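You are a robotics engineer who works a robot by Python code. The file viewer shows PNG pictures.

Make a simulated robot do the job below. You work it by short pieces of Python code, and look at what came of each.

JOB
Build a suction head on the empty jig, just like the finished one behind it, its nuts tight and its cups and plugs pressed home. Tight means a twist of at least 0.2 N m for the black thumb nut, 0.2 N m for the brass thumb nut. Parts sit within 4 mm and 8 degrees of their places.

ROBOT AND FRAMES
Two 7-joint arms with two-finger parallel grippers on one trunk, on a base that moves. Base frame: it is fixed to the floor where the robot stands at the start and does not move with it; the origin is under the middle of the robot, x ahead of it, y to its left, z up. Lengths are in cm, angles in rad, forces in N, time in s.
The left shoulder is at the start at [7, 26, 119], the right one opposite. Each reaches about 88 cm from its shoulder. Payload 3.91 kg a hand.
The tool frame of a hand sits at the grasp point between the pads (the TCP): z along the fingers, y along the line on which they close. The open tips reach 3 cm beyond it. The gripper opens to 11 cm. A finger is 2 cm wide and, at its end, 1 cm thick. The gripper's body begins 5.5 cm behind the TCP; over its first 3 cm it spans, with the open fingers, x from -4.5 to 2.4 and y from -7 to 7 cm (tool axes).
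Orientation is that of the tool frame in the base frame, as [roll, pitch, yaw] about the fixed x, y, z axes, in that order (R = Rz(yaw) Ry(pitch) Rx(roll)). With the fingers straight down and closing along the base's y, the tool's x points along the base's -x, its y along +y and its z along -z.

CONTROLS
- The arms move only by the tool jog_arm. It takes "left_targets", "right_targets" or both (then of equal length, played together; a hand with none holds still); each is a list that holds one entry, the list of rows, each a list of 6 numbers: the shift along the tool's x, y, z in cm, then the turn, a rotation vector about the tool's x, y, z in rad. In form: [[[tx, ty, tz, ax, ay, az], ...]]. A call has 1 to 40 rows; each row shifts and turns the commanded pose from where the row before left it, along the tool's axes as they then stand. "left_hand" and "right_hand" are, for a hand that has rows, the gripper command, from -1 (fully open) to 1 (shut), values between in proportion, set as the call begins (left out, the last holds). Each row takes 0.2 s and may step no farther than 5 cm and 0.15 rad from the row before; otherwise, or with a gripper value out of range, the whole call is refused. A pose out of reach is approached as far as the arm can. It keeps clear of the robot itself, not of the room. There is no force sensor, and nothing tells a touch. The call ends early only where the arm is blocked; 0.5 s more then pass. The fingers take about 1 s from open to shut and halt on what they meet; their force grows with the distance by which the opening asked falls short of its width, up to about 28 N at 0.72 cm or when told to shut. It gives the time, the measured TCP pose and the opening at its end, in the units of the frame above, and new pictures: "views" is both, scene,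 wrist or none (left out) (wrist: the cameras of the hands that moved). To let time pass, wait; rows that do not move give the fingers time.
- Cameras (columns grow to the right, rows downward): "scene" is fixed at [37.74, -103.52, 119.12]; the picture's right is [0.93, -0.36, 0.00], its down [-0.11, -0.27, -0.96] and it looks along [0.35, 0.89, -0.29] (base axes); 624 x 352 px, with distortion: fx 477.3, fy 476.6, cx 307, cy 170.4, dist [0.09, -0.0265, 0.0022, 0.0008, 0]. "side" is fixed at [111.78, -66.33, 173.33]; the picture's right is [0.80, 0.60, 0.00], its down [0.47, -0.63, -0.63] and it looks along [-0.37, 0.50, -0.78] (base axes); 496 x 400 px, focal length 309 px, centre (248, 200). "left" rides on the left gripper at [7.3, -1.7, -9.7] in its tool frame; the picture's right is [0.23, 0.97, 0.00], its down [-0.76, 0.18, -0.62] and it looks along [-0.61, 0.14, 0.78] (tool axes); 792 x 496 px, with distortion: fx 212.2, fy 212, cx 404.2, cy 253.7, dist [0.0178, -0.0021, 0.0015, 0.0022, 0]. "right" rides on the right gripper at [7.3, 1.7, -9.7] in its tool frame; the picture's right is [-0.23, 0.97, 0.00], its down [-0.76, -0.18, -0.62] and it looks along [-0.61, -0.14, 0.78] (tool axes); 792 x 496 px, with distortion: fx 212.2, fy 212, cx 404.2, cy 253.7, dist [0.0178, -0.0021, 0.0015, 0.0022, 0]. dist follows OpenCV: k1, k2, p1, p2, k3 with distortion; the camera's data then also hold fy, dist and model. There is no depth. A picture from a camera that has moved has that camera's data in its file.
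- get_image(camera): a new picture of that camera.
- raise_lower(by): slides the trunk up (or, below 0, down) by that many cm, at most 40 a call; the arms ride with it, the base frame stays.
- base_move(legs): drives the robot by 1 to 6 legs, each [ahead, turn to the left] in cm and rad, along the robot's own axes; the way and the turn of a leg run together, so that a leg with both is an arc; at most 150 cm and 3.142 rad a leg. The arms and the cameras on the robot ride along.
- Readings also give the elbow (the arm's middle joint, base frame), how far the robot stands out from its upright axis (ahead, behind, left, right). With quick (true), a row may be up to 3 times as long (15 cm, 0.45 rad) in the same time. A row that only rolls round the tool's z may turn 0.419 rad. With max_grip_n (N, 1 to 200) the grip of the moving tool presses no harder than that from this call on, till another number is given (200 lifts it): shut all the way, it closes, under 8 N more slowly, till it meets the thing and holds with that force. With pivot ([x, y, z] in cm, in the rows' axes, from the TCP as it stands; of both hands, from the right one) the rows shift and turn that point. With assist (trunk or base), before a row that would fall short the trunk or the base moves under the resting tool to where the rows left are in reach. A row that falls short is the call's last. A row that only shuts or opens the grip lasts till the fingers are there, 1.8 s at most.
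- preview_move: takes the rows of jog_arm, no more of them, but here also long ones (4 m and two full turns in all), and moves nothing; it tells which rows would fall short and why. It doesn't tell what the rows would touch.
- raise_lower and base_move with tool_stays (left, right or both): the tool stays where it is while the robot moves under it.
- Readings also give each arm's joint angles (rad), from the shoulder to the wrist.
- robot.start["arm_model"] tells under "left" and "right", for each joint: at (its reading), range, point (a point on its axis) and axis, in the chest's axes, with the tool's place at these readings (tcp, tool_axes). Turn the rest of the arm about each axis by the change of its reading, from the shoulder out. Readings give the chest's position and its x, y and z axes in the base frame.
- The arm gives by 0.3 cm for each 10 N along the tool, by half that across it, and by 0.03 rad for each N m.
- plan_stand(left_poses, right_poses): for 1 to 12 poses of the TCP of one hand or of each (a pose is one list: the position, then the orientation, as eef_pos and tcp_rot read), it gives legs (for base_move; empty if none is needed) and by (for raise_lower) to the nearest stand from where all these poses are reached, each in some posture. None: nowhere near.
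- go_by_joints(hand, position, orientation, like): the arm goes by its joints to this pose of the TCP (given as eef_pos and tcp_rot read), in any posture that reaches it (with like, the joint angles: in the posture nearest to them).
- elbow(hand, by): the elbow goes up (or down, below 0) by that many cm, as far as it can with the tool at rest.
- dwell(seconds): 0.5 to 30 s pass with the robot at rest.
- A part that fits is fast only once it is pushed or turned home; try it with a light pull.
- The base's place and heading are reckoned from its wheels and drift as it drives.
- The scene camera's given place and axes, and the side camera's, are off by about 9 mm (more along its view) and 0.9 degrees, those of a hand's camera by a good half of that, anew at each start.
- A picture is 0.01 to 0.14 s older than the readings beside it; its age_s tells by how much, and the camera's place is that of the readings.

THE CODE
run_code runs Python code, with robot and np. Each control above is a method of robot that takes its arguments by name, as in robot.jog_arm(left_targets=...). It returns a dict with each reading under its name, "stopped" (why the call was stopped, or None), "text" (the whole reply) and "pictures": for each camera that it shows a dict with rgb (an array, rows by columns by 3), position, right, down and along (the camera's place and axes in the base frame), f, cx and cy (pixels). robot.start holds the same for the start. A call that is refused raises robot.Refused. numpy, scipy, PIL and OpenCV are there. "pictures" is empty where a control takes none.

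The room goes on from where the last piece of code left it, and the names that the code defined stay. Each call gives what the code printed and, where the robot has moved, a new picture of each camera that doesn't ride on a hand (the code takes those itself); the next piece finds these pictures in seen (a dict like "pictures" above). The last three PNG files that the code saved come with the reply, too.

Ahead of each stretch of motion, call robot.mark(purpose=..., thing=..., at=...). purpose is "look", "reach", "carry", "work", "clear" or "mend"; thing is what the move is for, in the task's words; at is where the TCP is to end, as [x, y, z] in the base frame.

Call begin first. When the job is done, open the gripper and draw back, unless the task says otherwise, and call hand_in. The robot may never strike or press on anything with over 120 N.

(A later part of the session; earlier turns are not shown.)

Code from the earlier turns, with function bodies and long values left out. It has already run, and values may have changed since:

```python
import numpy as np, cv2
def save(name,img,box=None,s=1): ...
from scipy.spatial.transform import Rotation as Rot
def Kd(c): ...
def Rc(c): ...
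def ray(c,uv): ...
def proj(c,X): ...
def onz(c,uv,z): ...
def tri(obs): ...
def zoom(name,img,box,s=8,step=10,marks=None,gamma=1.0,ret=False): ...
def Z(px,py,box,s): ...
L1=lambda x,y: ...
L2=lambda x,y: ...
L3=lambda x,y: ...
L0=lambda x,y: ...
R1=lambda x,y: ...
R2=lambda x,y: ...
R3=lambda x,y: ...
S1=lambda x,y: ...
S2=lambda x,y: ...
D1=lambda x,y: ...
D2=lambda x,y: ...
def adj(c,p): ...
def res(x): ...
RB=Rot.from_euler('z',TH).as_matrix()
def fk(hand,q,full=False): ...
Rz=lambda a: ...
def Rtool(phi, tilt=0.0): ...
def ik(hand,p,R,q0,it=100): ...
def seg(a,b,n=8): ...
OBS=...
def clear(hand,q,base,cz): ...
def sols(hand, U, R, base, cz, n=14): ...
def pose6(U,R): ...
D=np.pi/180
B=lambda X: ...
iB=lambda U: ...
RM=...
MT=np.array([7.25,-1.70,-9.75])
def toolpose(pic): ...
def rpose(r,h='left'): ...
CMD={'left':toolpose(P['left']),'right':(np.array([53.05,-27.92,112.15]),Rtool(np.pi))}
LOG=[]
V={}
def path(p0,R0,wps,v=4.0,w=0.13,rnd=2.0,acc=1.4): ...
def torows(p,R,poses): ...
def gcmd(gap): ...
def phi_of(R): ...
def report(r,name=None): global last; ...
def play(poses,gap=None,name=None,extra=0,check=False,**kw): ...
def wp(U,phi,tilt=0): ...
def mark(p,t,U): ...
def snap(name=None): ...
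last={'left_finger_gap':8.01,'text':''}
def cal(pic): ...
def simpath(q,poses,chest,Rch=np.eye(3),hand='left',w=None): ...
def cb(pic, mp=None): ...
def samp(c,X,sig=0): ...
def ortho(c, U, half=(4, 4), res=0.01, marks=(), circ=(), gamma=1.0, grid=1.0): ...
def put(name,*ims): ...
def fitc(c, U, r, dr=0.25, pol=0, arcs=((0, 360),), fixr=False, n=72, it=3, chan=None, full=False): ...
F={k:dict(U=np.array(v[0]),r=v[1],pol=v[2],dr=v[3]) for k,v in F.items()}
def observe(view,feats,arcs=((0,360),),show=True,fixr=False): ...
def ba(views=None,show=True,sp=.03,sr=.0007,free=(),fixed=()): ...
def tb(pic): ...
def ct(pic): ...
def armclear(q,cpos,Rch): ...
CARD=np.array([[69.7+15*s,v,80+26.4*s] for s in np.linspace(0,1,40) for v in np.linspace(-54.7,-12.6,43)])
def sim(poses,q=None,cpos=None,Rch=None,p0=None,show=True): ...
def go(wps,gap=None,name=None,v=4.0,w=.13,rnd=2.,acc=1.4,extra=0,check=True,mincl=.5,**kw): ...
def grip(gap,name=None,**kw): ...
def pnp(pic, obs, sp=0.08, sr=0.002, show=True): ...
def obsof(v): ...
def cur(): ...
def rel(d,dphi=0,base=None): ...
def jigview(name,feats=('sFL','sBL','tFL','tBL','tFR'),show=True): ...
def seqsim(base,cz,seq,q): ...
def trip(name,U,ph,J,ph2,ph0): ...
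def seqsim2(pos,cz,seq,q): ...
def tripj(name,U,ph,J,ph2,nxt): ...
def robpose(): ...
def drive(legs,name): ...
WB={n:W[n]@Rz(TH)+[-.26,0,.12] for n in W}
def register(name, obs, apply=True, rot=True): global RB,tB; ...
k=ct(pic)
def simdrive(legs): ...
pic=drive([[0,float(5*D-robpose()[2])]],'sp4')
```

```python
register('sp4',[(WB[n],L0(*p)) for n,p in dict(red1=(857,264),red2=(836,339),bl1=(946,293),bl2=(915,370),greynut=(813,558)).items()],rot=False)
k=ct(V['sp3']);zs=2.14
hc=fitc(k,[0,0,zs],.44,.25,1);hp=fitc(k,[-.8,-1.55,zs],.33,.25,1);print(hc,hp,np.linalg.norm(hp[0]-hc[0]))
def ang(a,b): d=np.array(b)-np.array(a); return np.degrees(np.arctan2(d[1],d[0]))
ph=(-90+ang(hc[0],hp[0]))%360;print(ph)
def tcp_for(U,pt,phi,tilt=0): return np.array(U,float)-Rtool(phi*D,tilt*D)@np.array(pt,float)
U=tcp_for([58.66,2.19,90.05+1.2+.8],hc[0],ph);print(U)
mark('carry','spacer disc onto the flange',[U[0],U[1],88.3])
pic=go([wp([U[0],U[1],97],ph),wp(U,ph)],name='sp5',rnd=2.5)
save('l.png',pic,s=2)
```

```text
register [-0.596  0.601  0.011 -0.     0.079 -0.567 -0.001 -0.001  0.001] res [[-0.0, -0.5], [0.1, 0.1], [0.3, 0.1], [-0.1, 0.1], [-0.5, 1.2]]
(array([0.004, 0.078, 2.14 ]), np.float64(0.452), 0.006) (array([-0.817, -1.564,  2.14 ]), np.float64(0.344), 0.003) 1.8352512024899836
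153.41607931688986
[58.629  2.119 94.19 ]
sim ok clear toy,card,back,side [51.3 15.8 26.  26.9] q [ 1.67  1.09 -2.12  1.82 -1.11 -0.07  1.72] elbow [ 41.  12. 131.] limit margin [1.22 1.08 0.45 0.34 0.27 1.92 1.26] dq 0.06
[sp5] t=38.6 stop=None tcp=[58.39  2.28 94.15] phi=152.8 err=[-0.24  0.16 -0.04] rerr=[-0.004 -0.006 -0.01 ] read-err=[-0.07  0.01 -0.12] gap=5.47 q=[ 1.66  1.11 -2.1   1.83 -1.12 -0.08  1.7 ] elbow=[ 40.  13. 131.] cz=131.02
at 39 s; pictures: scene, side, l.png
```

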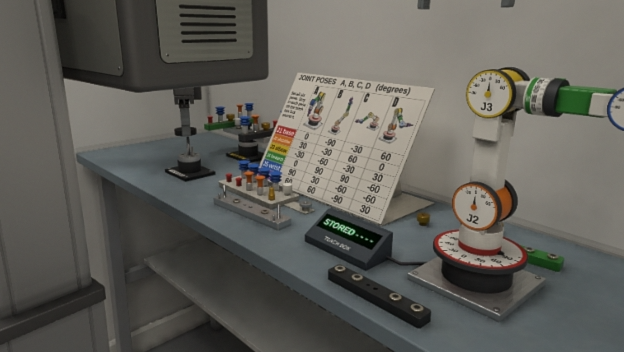

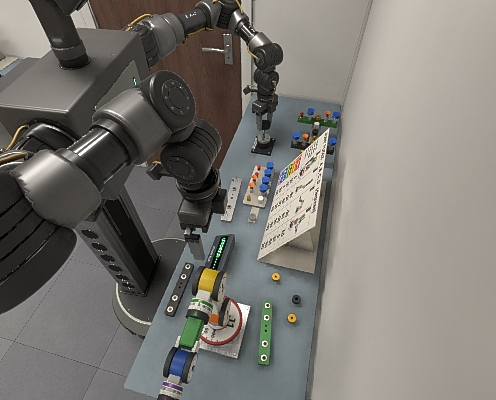

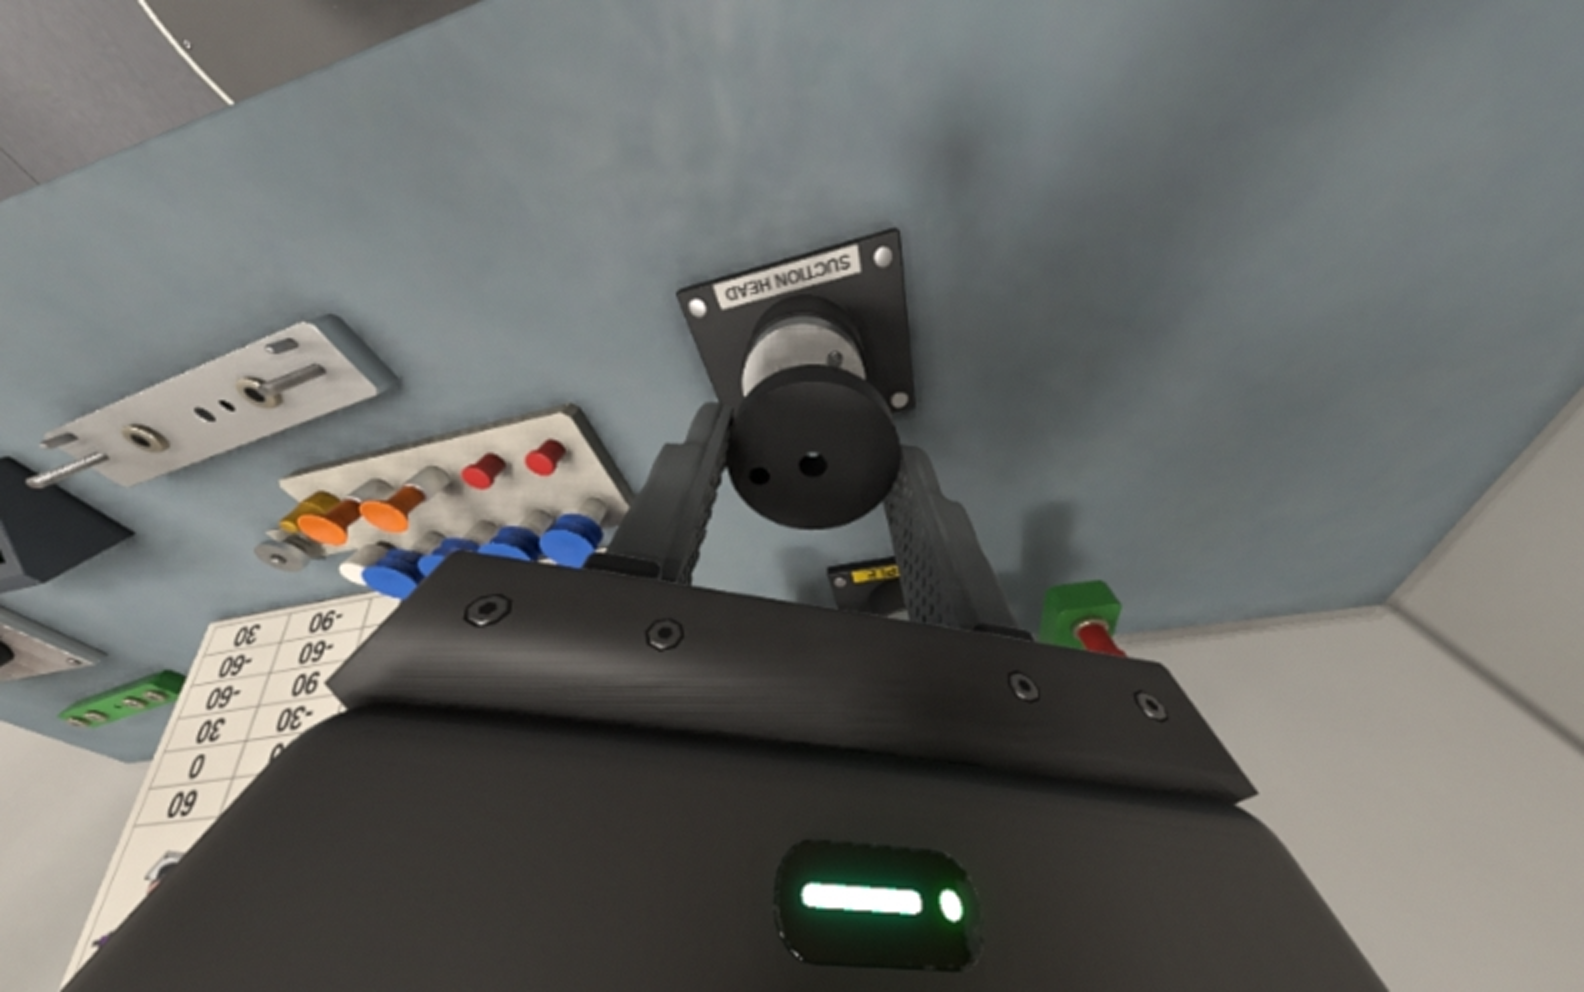

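```python
register('sp5',[(F[n]['U'],L0(*p)) for n,p in dict(sFR=(697,307),sFL=(883,256),sBL=(900,400),tFR=(840,581)).items()])
observe('sp5',['sFR','sFL','sBL','tFR']);observe('sp5',['fl2'],arcs=((95,215),),fixr=True)
register('sp5',obsof('sp5'))
c2,p,R=pnp(V['sp5'],obsof('sp5'));k=ct(V['sp5'])
hc=fitc(k,[0,0,zs],.44,.25,1,arcs=((30,300),));hp=fitc(k,[-.8,-1.55,zs],.33,.25,1);print(hc,hp)
hc=np.array([.004,.078,zs]);hp=hp[0]
print('hole',p+R@hc,'bottom',p+R@(hc+[0,0,1.2]),'stud',F['stud']['U'],'pin angle',ang(R@hc,R@hp),'cmd',cur()[0],phi_of(CMD['left'][1]))
put('l.png',ortho(c2,[58.66,2.19,85.03],(4,4),.01,circ=[(F['fl2']['U'],2.8)],gamma=.7),ortho(k,[0,0,zs],(4,4),.01,circ=[(hc,2.8),(hc+[0,0,1.2],2.8)],gamma=.5))
```

```text
register [-0.073 -0.34  -0.002  0.    -0.012  0.015 -0.    -0.    -0.   ] res [[0.3, 0.1], [-0.0, -0.1], [-0.3, -0.4], [-0.1, 0.4]]
sp5 sFR [55.037 -2.411 81.073] 0.402 0.006 d [ 0.   -0.03]
sp5 sFL [54.997  6.79  81.061] 0.398 0.006 d [ 0.01 -0.01]
sp5 sBL [62.214  6.822 81.06 ] 0.452 0.007 d [ 0.02 -0.02]
sp5 tFR [76.498  0.666 81.064] 0.465 0.01 d [ 0.01 -0.02]
sp5 fl2 [58.688  2.193 85.028] 2.8 0.011 d [0.03 0.  ]
register [ 0.014 -0.01  -0.     0.    -0.01   0.013 -0.     0.     0.   ] res [[0.2, 0.1], [0.0, -0.0], [0.0, -0.0], [-0.0, 0.0], [-0.2, -0.1]]
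pnp [-0.015 -0.026  0.02  -0.001  0.001  0.001] res [[0.1, 0.1], [0.0, -0.0], [0.0, -0.0], [-0.0, 0.0], [-0.2, -0.0]] tool [58.446  2.614 94.125] phi 152.95 z axis [ 0.007 -0.003 -1.   ]
(array([0.008, 0.078, 2.14 ]), np.float64(0.452), 0.006) (array([-0.822, -1.562,  2.14 ]), np.float64(0.342), 0.004)
hole [58.492  2.678 91.985] bottom [58.501  2.674 90.785] stud [58.658  2.189 90.05 ] pin angle -90.3245058347771 cmd [58.689  2.461 94.19 ] 153.5442925156648
at 39 s; pictures: l.png
```

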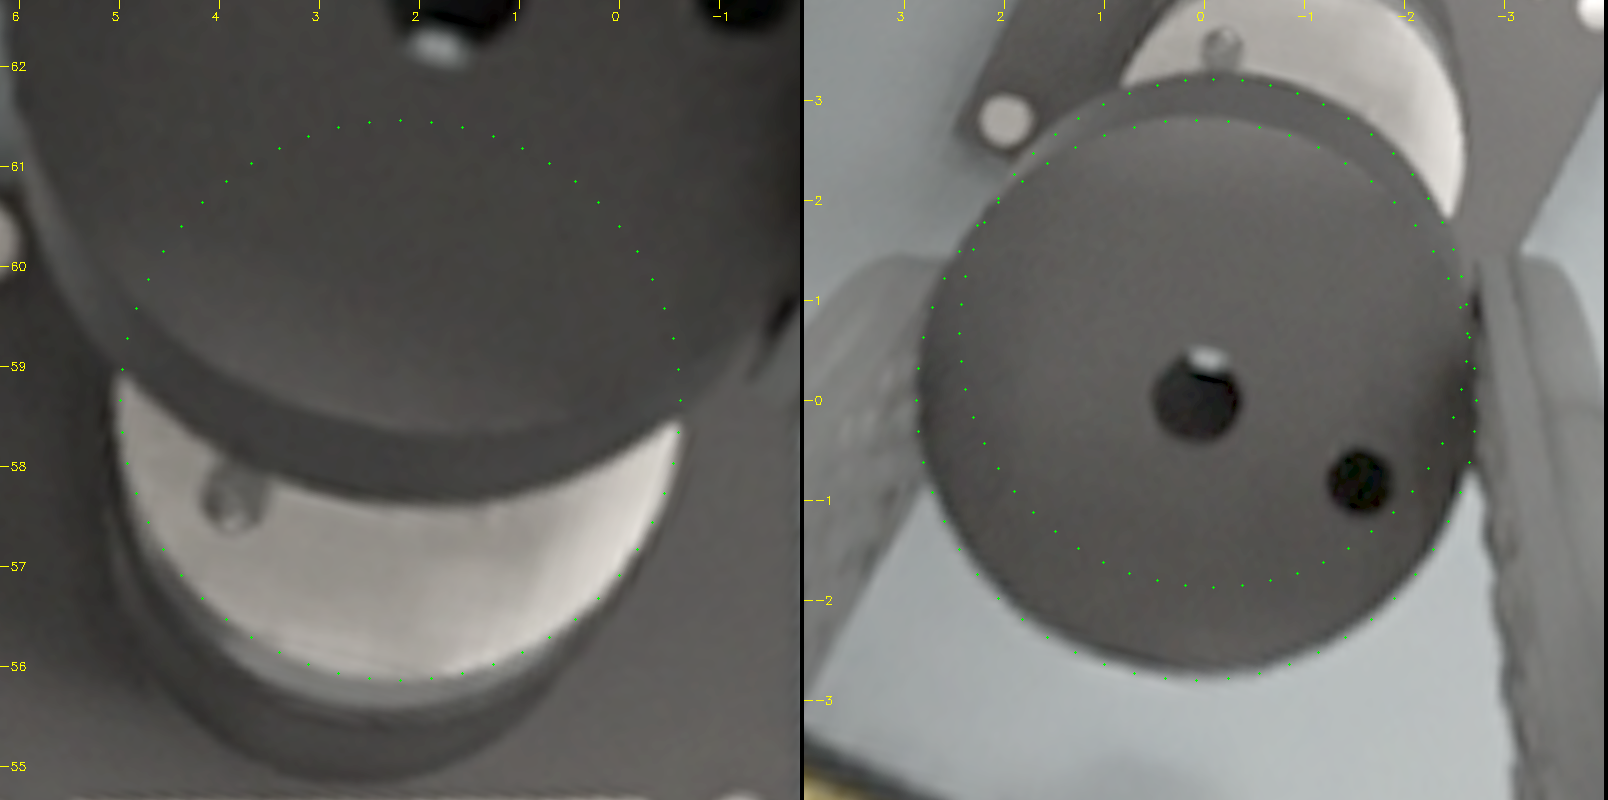

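```python
def aim(p,R,pt,U,phi=None,tilt=0,Rd=None):
    # command that puts the tool point pt at U, given the measured tool pose p,R (bench)
    if Rd is None: Rd=Rtool((np.degrees(np.arctan2(R[1,0],R[0,0])) if phi is None else phi)*D,tilt*D)
    pd=np.array(U,float)-Rd@np.array(pt,float);Uc,Rcm=cur()
    return (iB(Uc+pd-p),RB@Rd@R.T@Rcm)
S=F['stud']['U']
pic=go([aim(p,R,hc+[0,0,1.2],S+[0,0,.3],ph)],name='sp6',v=.5,acc=.5,extra=1)
observe('sp6',['sFR','sFL','sBL','tFR'],show=False);observe('sp6',['fl2'],arcs=((100,210),),fixr=True)
c2,p,R=pnp(pic,obsof('sp6'))
print('bottom-stud',p+R@(hc+[0,0,1.2])-S,'pin angle',ang(R@hc,R@hp))
```

```text
sim ok clear toy,card,back,side [62.  19.3 27.1 26.8] q [ 1.64  1.07 -2.09  1.82 -1.12 -0.07  1.74] elbow [ 41.  13. 131.] limit margin [1.32 1.47 0.47 0.69 0.34 1.93 1.26] dq 0.02
[sp6] t=39.4 stop=None tcp=[58.62  2.09 93.67] phi=153.8 err=[-0.25  0.12 -0.09] rerr=[ 0.    -0.006 -0.003] read-err=[ 0.03 -0.09  0.02] gap=5.47 q=[ 1.64  1.09 -2.09  1.83 -1.12 -0.08  1.74] elbow=[ 41.  13. 131.] cz=131.02
sp6 fl2 [58.621  2.301 85.028] 2.8 0.009 d [-0.04  0.11]
pnp [-0.08   0.033  0.009 -0.002 -0.     0.001] res [[0.1, 0.1], [0.1, -0.1], [-0.0, 0.2], [-0.0, -0.0], [-0.3, -0.1]] tool [58.651  2.    93.694] phi 153.77 z axis [ 0.001  0.004 -1.   ]
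bottom-stud [ 0.027 -0.105  0.305] pin angle -89.50187464674761
at 39 s; pictures: scene, side
```

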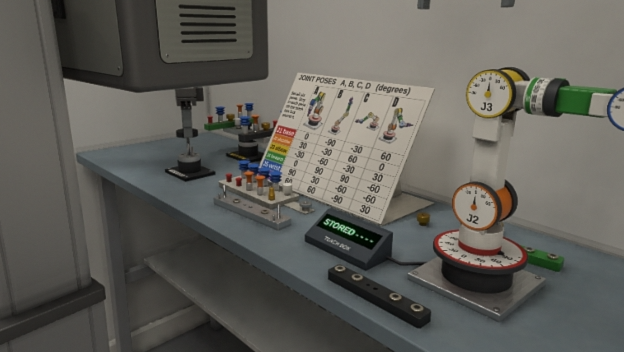

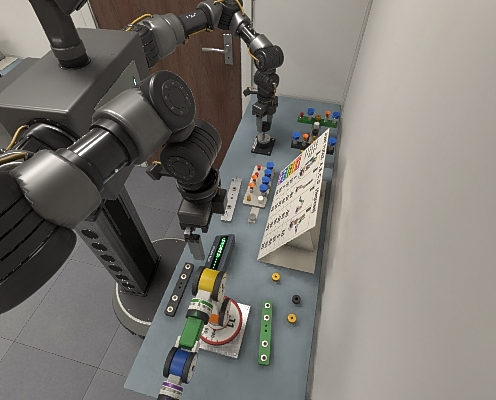

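```python
pic=go([rel([-.02,.08,-.1],-.3),rel([-.02,.08,-1.1],-.3)],name='sp7',v=.4,acc=.5,rnd=.05,extra=1)
observe('sp7',['sFR','sFL','sBL','tFR'],show=False);observe('sp7',['fl2'],arcs=((110,200),),fixr=True)
c2,p,R=pnp(pic,obsof('sp7'));k=ct(pic)
print(fitc(k,hp,.33,.25,1))
print('bottom-stud',p+R@(hc+[0,0,1.2])-S,'pin angle',ang(R@hc,R@hp))
save('l.png',pic,(320,120,500,310),s=5)
```

```text
sim ok clear toy,card,back,side [61.9 19.  27.1 26.9] q [ 1.62  1.07 -2.1   1.8  -1.1  -0.08  1.72] elbow [ 41.  12. 130.] limit margin [1.33 1.47 0.47 0.7  0.35 1.92 1.27] dq 0.02
[sp7] t=40.4 stop=None tcp=[58.59  2.16 92.59] phi=153.3 err=[-0.26  0.11 -0.07] rerr=[-0.002 -0.005 -0.008] read-err=[ 0.06  0.07 -0.12] gap=5.47 q=[ 1.61  1.08 -2.1   1.81 -1.09 -0.09  1.71] elbow=[ 41.  13. 130.] cz=131.02
sp7 fl2 [58.533  2.2   85.028] 2.8 0.008 d [-0.13  0.01]
pnp [ 0.008  0.097 -0.008  0.001  0.001  0.002] res [[0.3, -0.0], [-0.0, -0.2], [0.0, 0.1], [-0.0, -0.1], [-0.2, 0.5]] tool [58.655  2.161 92.646] phi 153.19 z axis [-0.002  0.003 -1.   ]
(array([-0.823, -1.564,  2.14 ]), np.float64(0.347), 0.007)
bottom-stud [ 0.022  0.054 -0.744] pin angle -90.08377676278596
at 40 s; pictures: scene, side, l.png
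```

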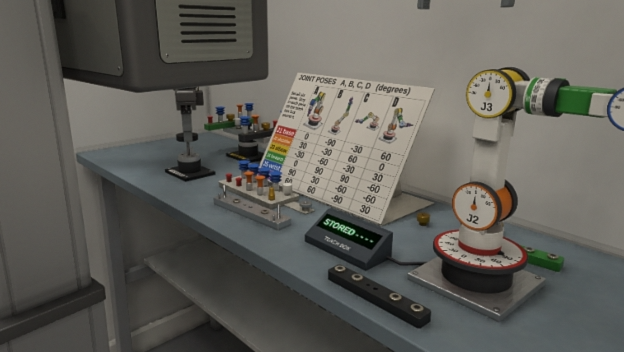

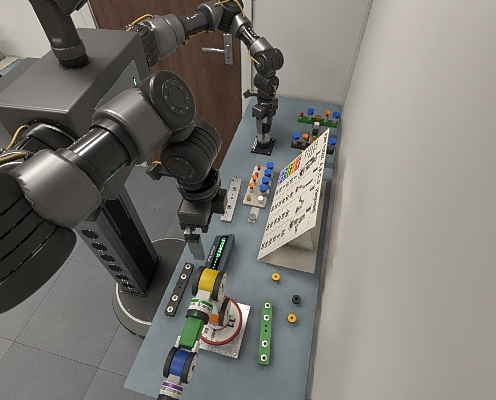

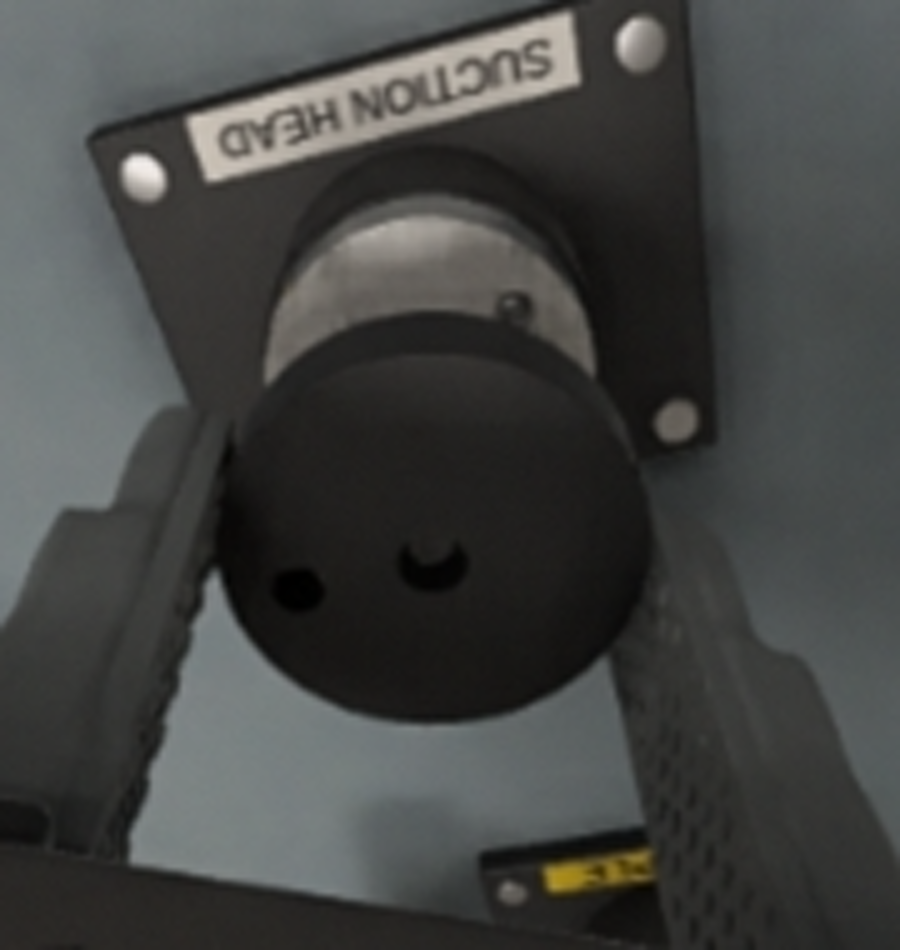

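```python
def zerr(): return (.5*(LOG[-1][0][0][2]+LOG[-1][1][0][2])-CMD['left'][0][2])
pic=go([rel([0,-.02,-2.1])],name='sp8',v=.6,acc=.6)
if zerr()<.15:
    pic=go([rel([0,0,-2.45])],name='sp9',v=.7,acc=.6,extra=1)
    observe('sp9',['sFR','sFL','sBL'],show=False)
    c2,p,R=pnp(pic,obsof('sp9'));print('top',p+R@hc)
save('l.png',pic,(320,120,500,310),s=5)
```

```text
sim ok clear toy,card,back,side [62.  18.1 27.  27.1] q [ 1.56  1.05 -2.1   1.76 -1.05 -0.1   1.7 ] elbow [ 42.  12. 129.] limit margin [1.36 1.45 0.46 0.72 0.38 1.9  1.28] dq 0.02
[sp8] t=41.7 stop=None tcp=[58.66  2.17 90.41] phi=153.3 err=[-0.19  0.14 -0.15] rerr=[-0.002 -0.006 -0.008] read-err=[ 0.04 -0.01  0.2 ] gap=5.47 q=[ 1.56  1.06 -2.12  1.77 -1.03 -0.11  1.69] elbow=[ 41.  12. 130.] cz=131.4
sim ok clear toy,card,back,side [62.1 17.1 27.  27.5] q [ 1.5   1.02 -2.12  1.71 -0.98 -0.11  1.68] elbow [ 43.  12. 128.] limit margin [1.42 1.42 0.44 0.76 0.44 1.89 1.31] dq 0.02
[sp9] t=43.0 stop=None tcp=[58.65  2.18 88.39] phi=153.2 err=[-0.21  0.16  0.29] rerr=[ 0.    -0.007 -0.008] read-err=[-0.03 -0.16  0.11] gap=5.47 q=[ 1.5   1.03 -2.12  1.72 -0.98 -0.12  1.67] elbow=[ 42.  12. 128.] cz=131.41
pnp [-0.038  0.     0.04  -0.001 -0.     0.   ] res [[0.1, 0.0], [-0.0, -0.2], [-0.1, 0.3]] tool [58.667  2.133 88.366] phi 153.21 z axis [ 0.001  0.003 -1.   ]
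top [58.7    2.211 86.227]
at 43 s; pictures: scene, side, l.png
```

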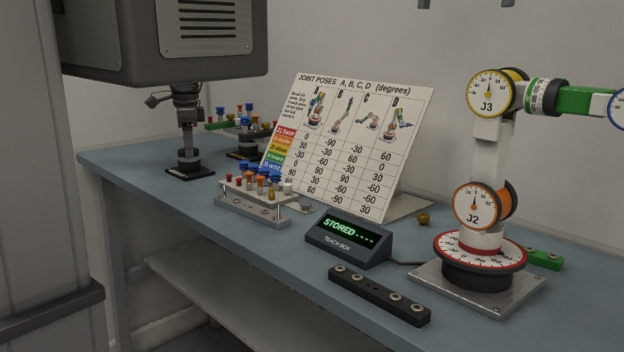

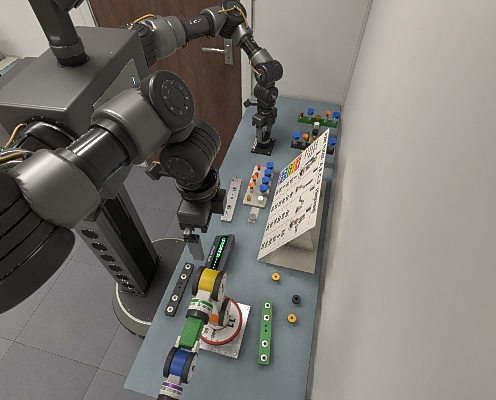

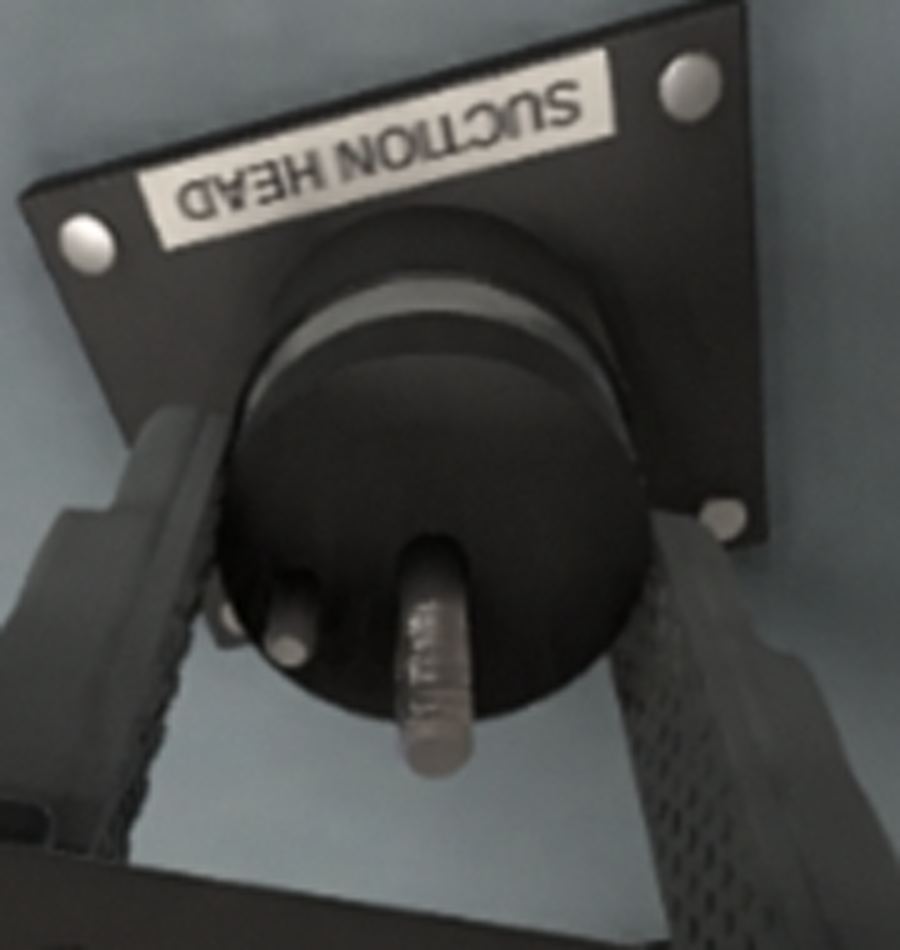

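```python
mark('clear','spacer disc',[58.7,2.2,94.5])
pic=play([rel([0,0,.2]),rel([0,0,.35])],gap=7.0,name='sp10')
mark('reach','aluminium beam',[53.8,-31.66,83.15])
pic=go([rel([0,0,6.5]),wp([56,-12,95],125),wp([53.95,-31.7,89.5],94.4)],name='bm1',rnd=2.0,gap=7.0)
save('l.png',pic,s=2)
put('r.png',ortho(cb(pic),[56,-31.6,81.5],(8,13),.018))
```

```text
[sp10] t=44.2 stop=None tcp=[58.66  2.18 88.42] phi=153.3 err=[-0.19  0.15 -0.04] rerr=[-0.007 -0.003 -0.007] read-err=[-0.02 -0.14  0.03] gap=6.95 q=[ 1.5   1.03 -2.11  1.72 -0.98 -0.11  1.66] elbow=[ 42.  12. 128.] cz=131.48
sim ok clear toy,card,back,side [37.3 15.2 25.6 26.9] q [ 1.44  0.25 -2.05  2.1  -1.18 -0.36  1.78] elbow [ 60. -11. 125.] limit margin [1.32 0.65 0.46 0.32 0.29 1.64 1.18] dq 0.11
[bm1] t=47.4 stop=None tcp=[ 53.6  -31.62  89.65] phi=94.0 err=[-0.35  0.08  0.15] rerr=[-0.005 -0.004 -0.007] read-err=[ 0.07  0.01 -0.03] gap=6.95 q=[ 1.44  0.26 -2.03  2.13 -1.2  -0.38  1.8 ] elbow=[ 60. -11. 125.] cz=131.21
at 47 s; pictures: scene, side, l.png, r.png
```

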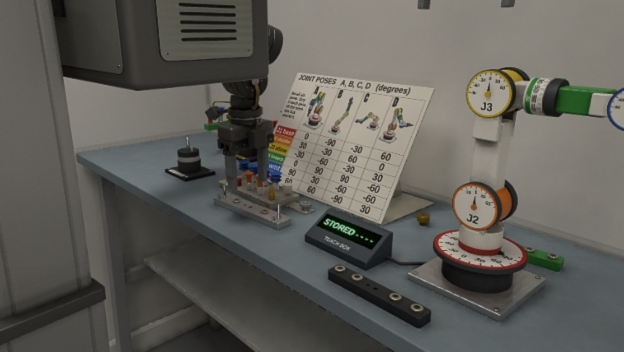

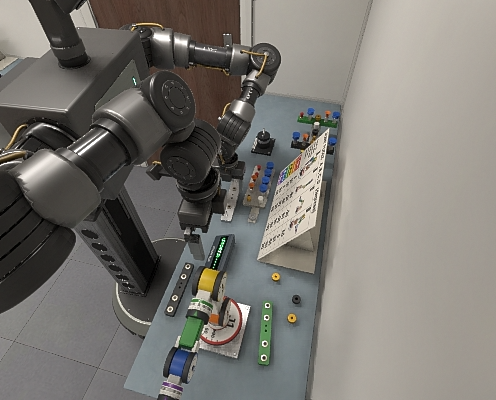

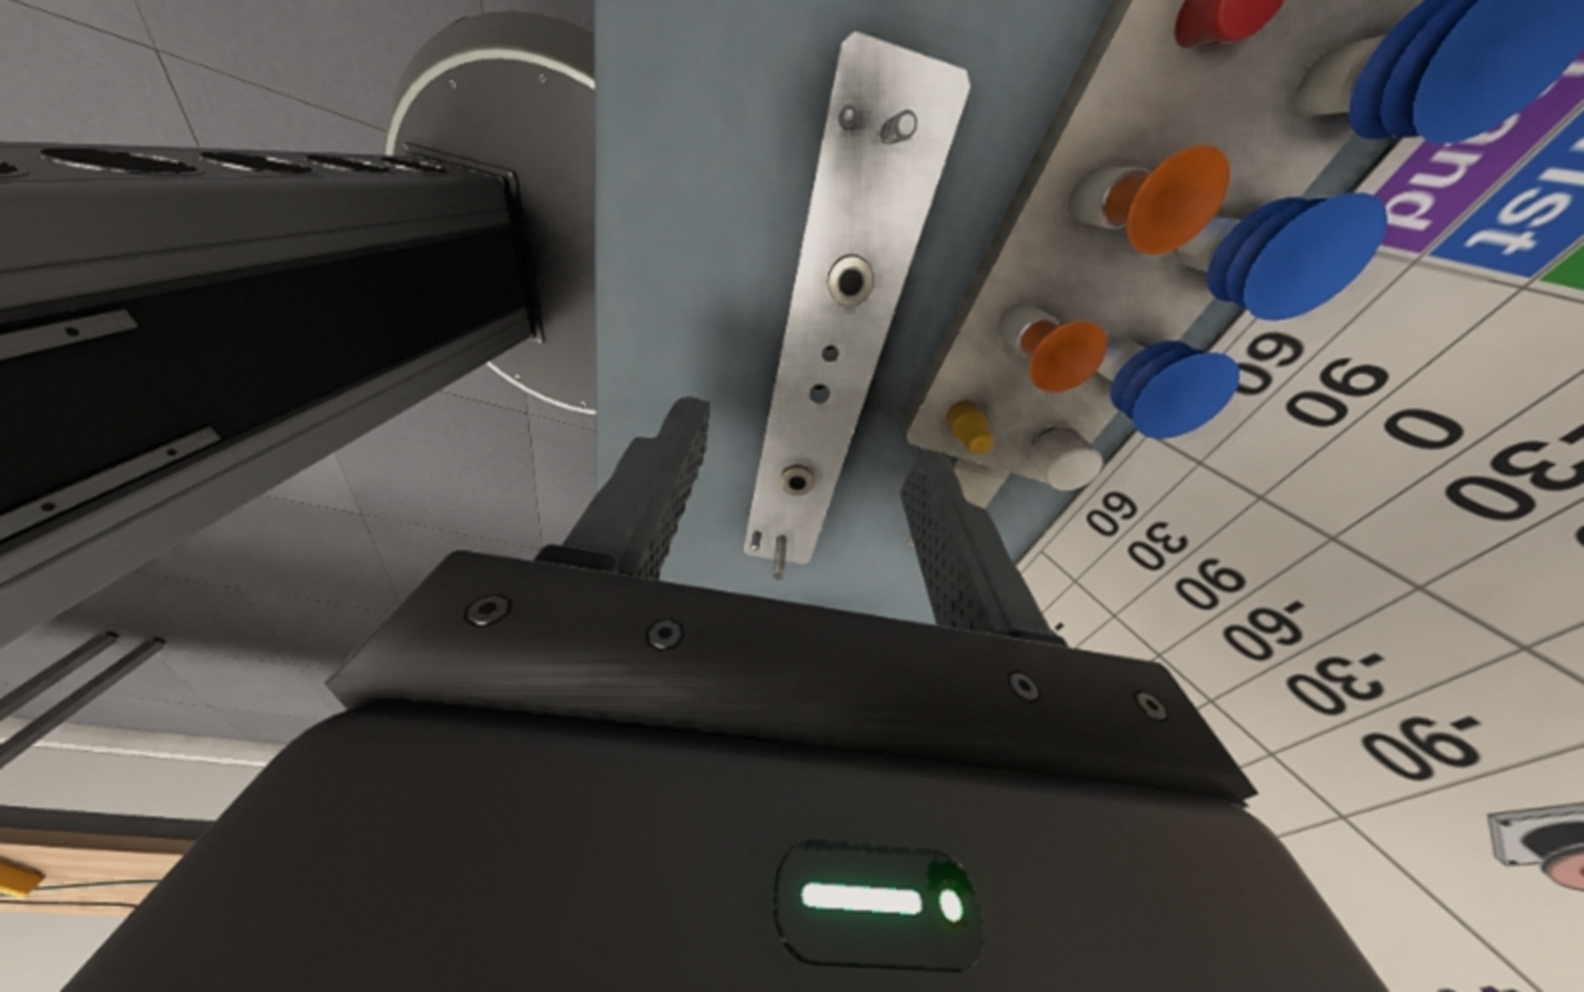

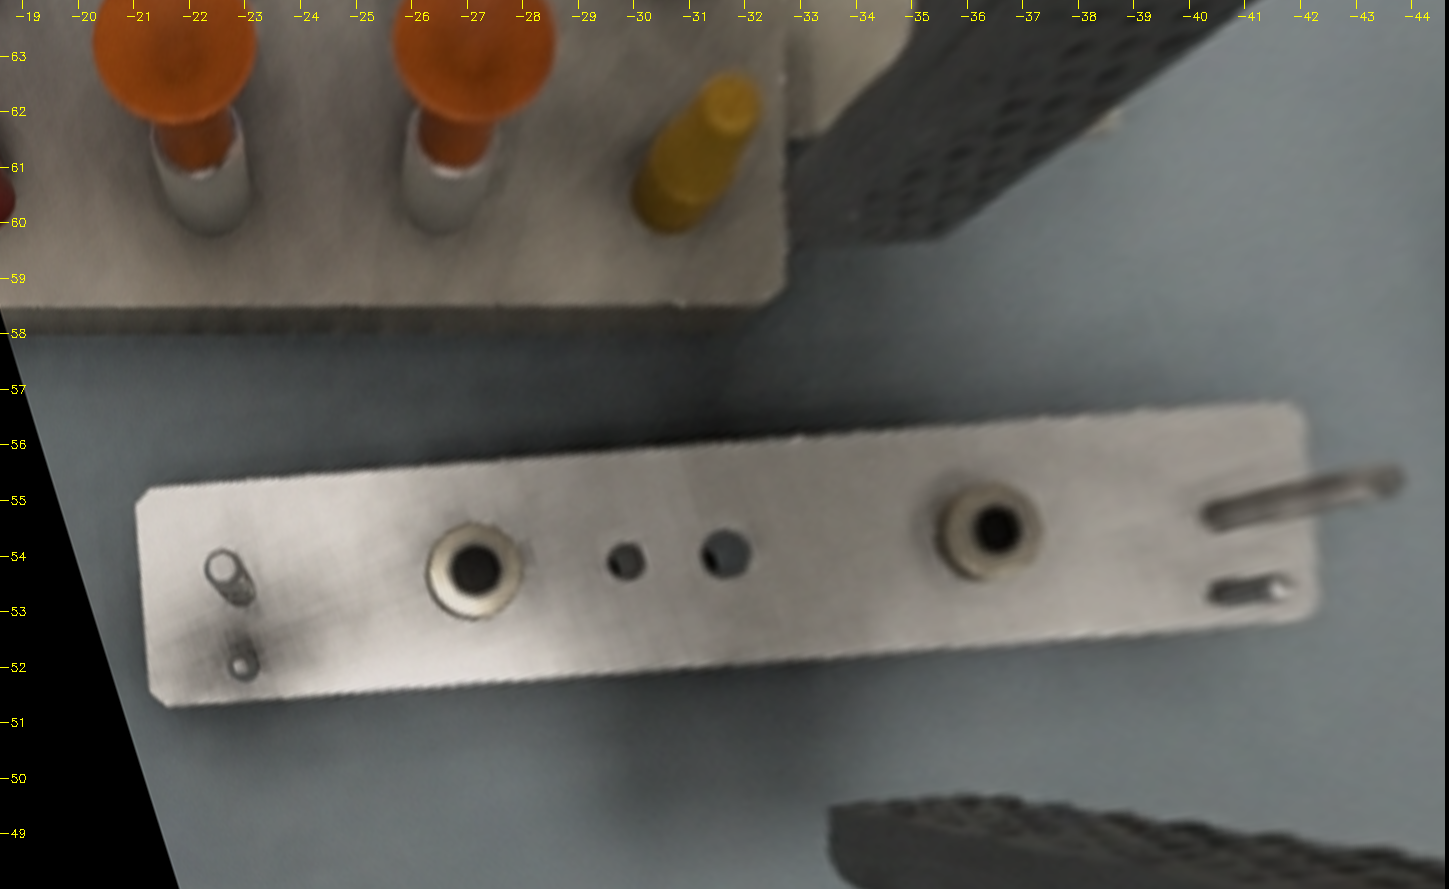

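```python
c=cb(V['bm1']);zb=81.53
bc=fitc(c,[54.03,-31.65,zb],.45,.25,1);bp=fitc(c,[53.9,-29.85,zb],.34,.25,1)
s1=fitc(c,[53.7,-27.1,zb+.35],.45,.25,1);s2=fitc(c,[54.4,-36.25,zb+.35],.45,.25,1);print(bc,bp,s1,s2,ang(s2[0],s1[0]),np.linalg.norm(s1[0]-s2[0]))
p,R=tb(V['bm1']);phb=ang(s2[0],s1[0])
def avgpose(name=None):
    a,b,_=LOG[-1];p=(a[0]+b[0])/2;R=b[1]@Rot.from_rotvec(Rot.from_matrix(b[1].T@a[1]).as_rotvec()*.3).as_matrix()
    return B(p),RB.T@R
a=aim(p,R,[0,0,0],[bc[0][0],bc[0][1],83.25],phb)
pic=go([(a[0]+[0,0,3.5],a[1]),a],name='bm2',gap=5.6,v=2,acc=1,rnd=1.5)
k=ct(pic);print(fitc(k,[0,0,1.72],.45,.3,1),fitc(k,[1.8,0,1.72],.34,.3,1))
save('l.png',pic,(250,20,570,340),s=3)
```

```text
(array([ 54.026, -31.652,  81.53 ]), np.float64(0.445), 0.007) (array([ 53.889, -29.864,  81.53 ]), np.float64(0.338), 0.006) (array([ 53.678, -27.091,  81.88 ]), np.float64(0.454), 0.003) (array([ 54.402, -36.285,  81.88 ]), np.float64(0.42), 0.007) 94.5049820417247 9.222487750360651
sim ok clear toy,card,back,side [36.9 12.  25.9 50.2] q [ 1.3   0.25 -2.08  1.92 -1.11 -0.43  1.62] elbow [ 59. -11. 120.] limit margin [1.55 0.66 0.48 0.43 0.27 1.57 1.23] dq 0.05
[bm2] t=48.8 stop=None tcp=[ 54.07 -31.65  83.21] phi=94.5 err=[-0.31  0.08  0.11] rerr=[-0.003 -0.002 -0.007] read-err=[-0.07 -0.07  0.05] gap=5.56 q=[ 1.3   0.26 -2.07  1.94 -1.13 -0.44  1.63] elbow=[ 59. -11. 119.] cz=131.22
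(array([ 0.006, -0.078,  1.72 ]), np.float64(0.46), 0.005) (array([ 1.803, -0.082,  1.72 ]), np.float64(0.349), 0.008)
at 49 s; pictures: scene, side, l.png
```

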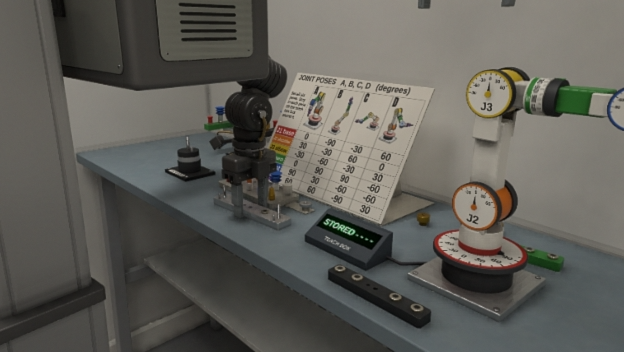

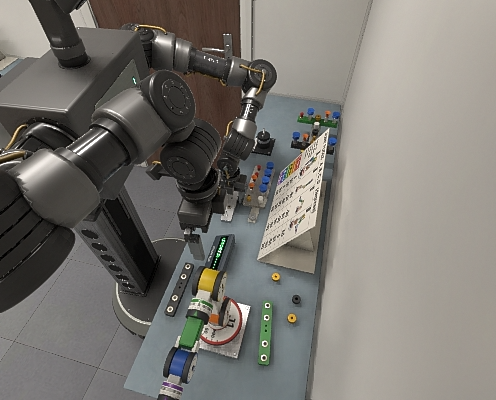

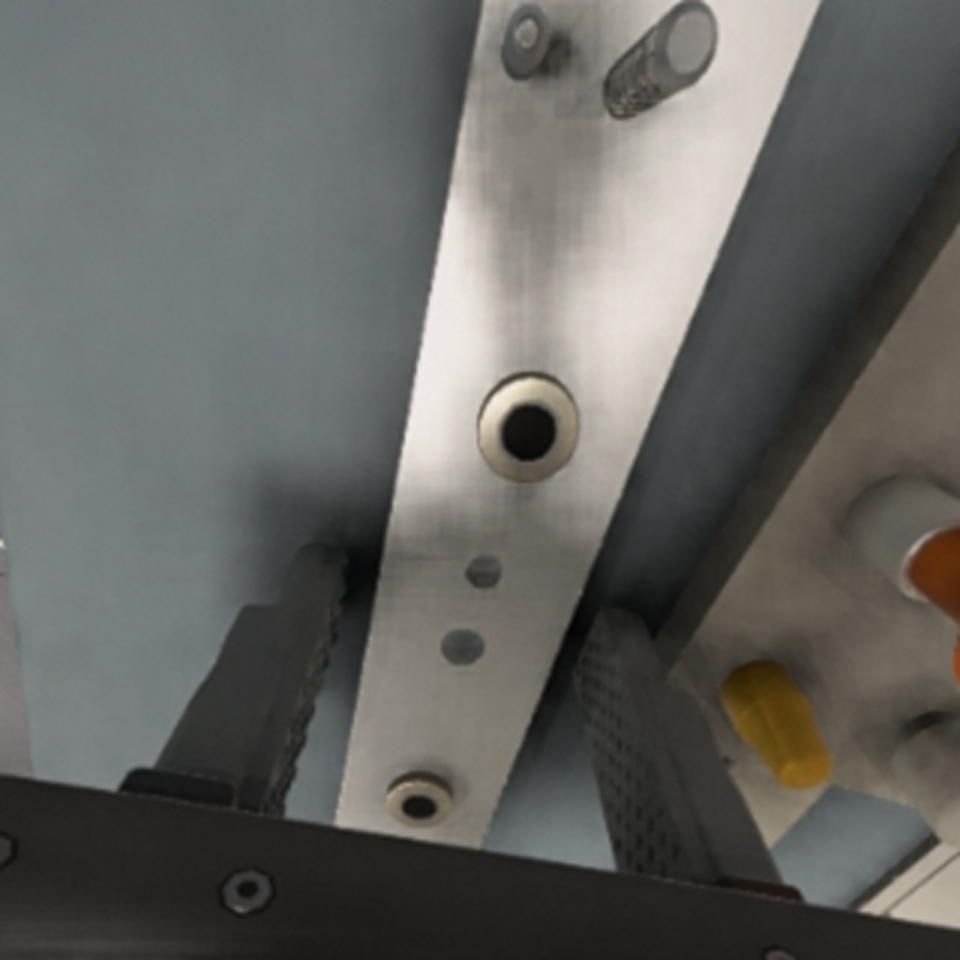

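```python
pic=grip(0,'bm3')
assert 3.6<last['left_finger_gap']<4.1
k=ct(pic);hc=fitc(k,[0,0,1.72],.45,.3,1);hp=fitc(k,[1.8,0,1.72],.34,.3,1);print(hc,hp);hc=hc[0];hp=hp[0]
U=tcp_for([58.66+.22,2.19-.13,90.05+1.6+.6],hc,-90);print(U)
mark('carry','aluminium beam onto the spacer',[58.66,2.19,89.55])
pic=go([rel([0,0,7.5]),wp([55.5,-20,96.5],20),wp([U[0],U[1],96.5],-89.6),wp(U,-89.6)],name='bm4',rnd=2.0)
k=ct(pic);print(fitc(k,hc,.45,.3,1),fitc(k,hp,.34,.3,1))
save('l.png',pic,s=2)
```

```text
[bm3] t=49.9 stop=None tcp=[ 54.04 -31.67  83.2 ] phi=94.5 err=[-0.34  0.06  0.11] rerr=[-0.003 -0.002 -0.007] read-err=[-0.07 -0.07  0.05] gap=3.99 q=[ 1.3   0.26 -2.07  1.94 -1.13 -0.44  1.63] elbow=[ 59. -11. 119.] cz=131.22
(array([-0.013,  0.021,  1.72 ]), np.float64(0.458), 0.007) (array([1.786, 0.026, 1.72 ]), np.float64(0.35), 0.005)
[58.901  2.047 93.97 ]
sim ok clear toy,card,back,side [36.9 12.5 24.4 27. ] q [ 1.71  1.06 -2.21  1.83 -1.05 -0.06 -2.5 ] elbow [ 41.  12. 132.] limit margin [1.2  0.66 0.35 0.26 0.24 1.58 0.5 ] dq 0.08
[bm4] t=56.5 stop=None tcp=[58.46  2.23 93.98] phi=-90.1 err=[-0.44  0.19  0.01] rerr=[-0.003 -0.002 -0.008] read-err=[ 0.03  0.09 -0.03] gap=3.99 q=[ 1.68  1.09 -2.14  1.84 -1.09 -0.07 -2.52] elbow=[ 41.  13. 132.] cz=130.8
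(array([-0.013,  0.03 ,  1.72 ]), np.float64(0.454), 0.004) (array([1.791, 0.036, 1.72 ]), np.float64(0.343), 0.003)
at 57 s; pictures: scene, side, l.png
```

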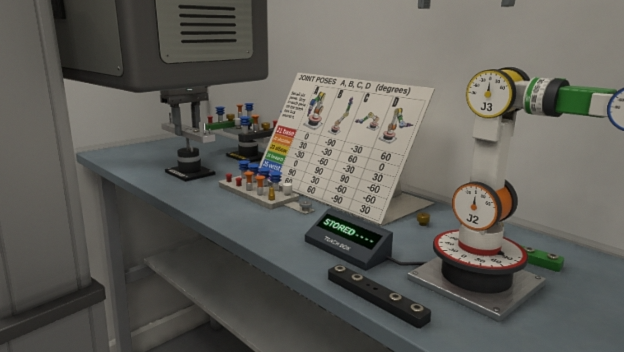

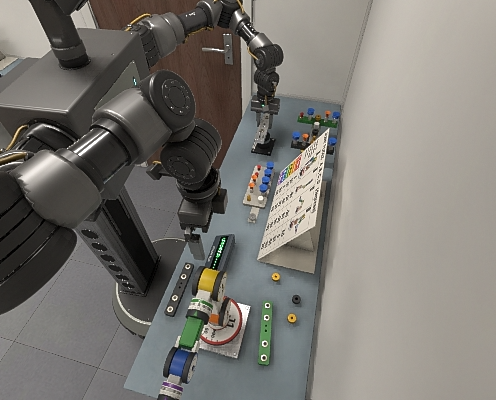

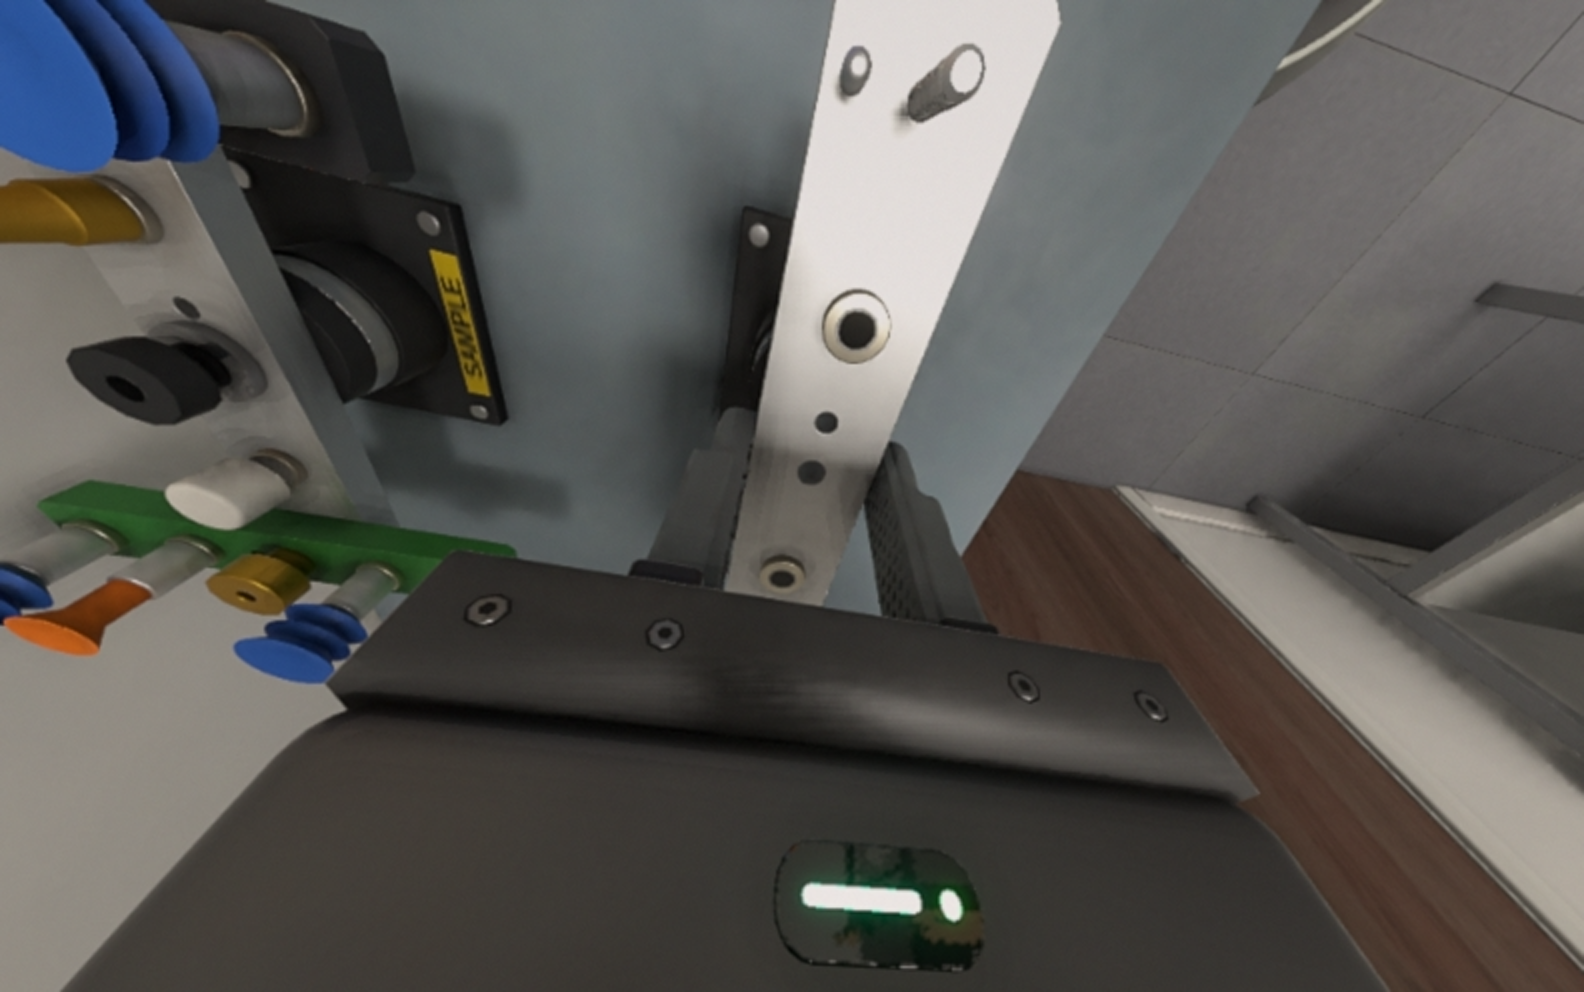

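```python
def fuse(pic):
    # average the picture's pose with the TCP reading
    a,b,_=LOG[-1];p=(a[0]+b[0])/2;R=b[1]@Rot.from_rotvec(Rot.from_matrix(b[1].T@a[1]).as_rotvec()*.3).as_matrix()
    pic['tp']=(p,R);pic['position']=p+R@MT;pic['right'],pic['down'],pic['along']=(R@RM).T
fuse(V['bm4'])
_report=report
def report(r,name=None):
    pic=_report(r,name);fuse(pic);return pic
observe('bm4',['sBR','tFR','tFL'])
c2,p,R=pnp(V['bm4'],obsof('bm4'),sp=.05,sr=.0012)
hc=np.array([-.013,.03,1.72]);hp=np.array([1.791,.036,1.72]);k=ct(V['bm4'])
print('bottom-stud',p+R@(hc+[0,0,1.6])-S,'pin angle',ang(R@hc,R@hp))
put('l.png',ortho(k,[5,0,1.72],(7,3),.014),ortho(c2,[62,-1,81.05],(3,3),.01,gamma=.6,marks=[F['sBR']['U']]))
```

```text
bm4 sBR [62.053 -2.344 81.003] 0.423 0.006 d [-0.18  0.04]
bm4 tFR [76.274  0.703 81.064] 0.434 0.006 d [-0.21  0.02]
bm4 tFL [76.207  9.862 81.075] 0.435 0.014 d [-0.24 -0.02]
pnp [-0.129 -0.028 -0.079  0.    -0.001 -0.001] res [[-0.0, -0.1], [0.1, 0.0], [-0.2, 0.1]] tool [58.633  2.242 94.011] phi -90.05 z axis [ 0.004 -0.003 -1.   ]
bottom-stud [-0.044  0.055  0.641] pin angle -90.23822610776332
at 57 s; pictures: l.png
```

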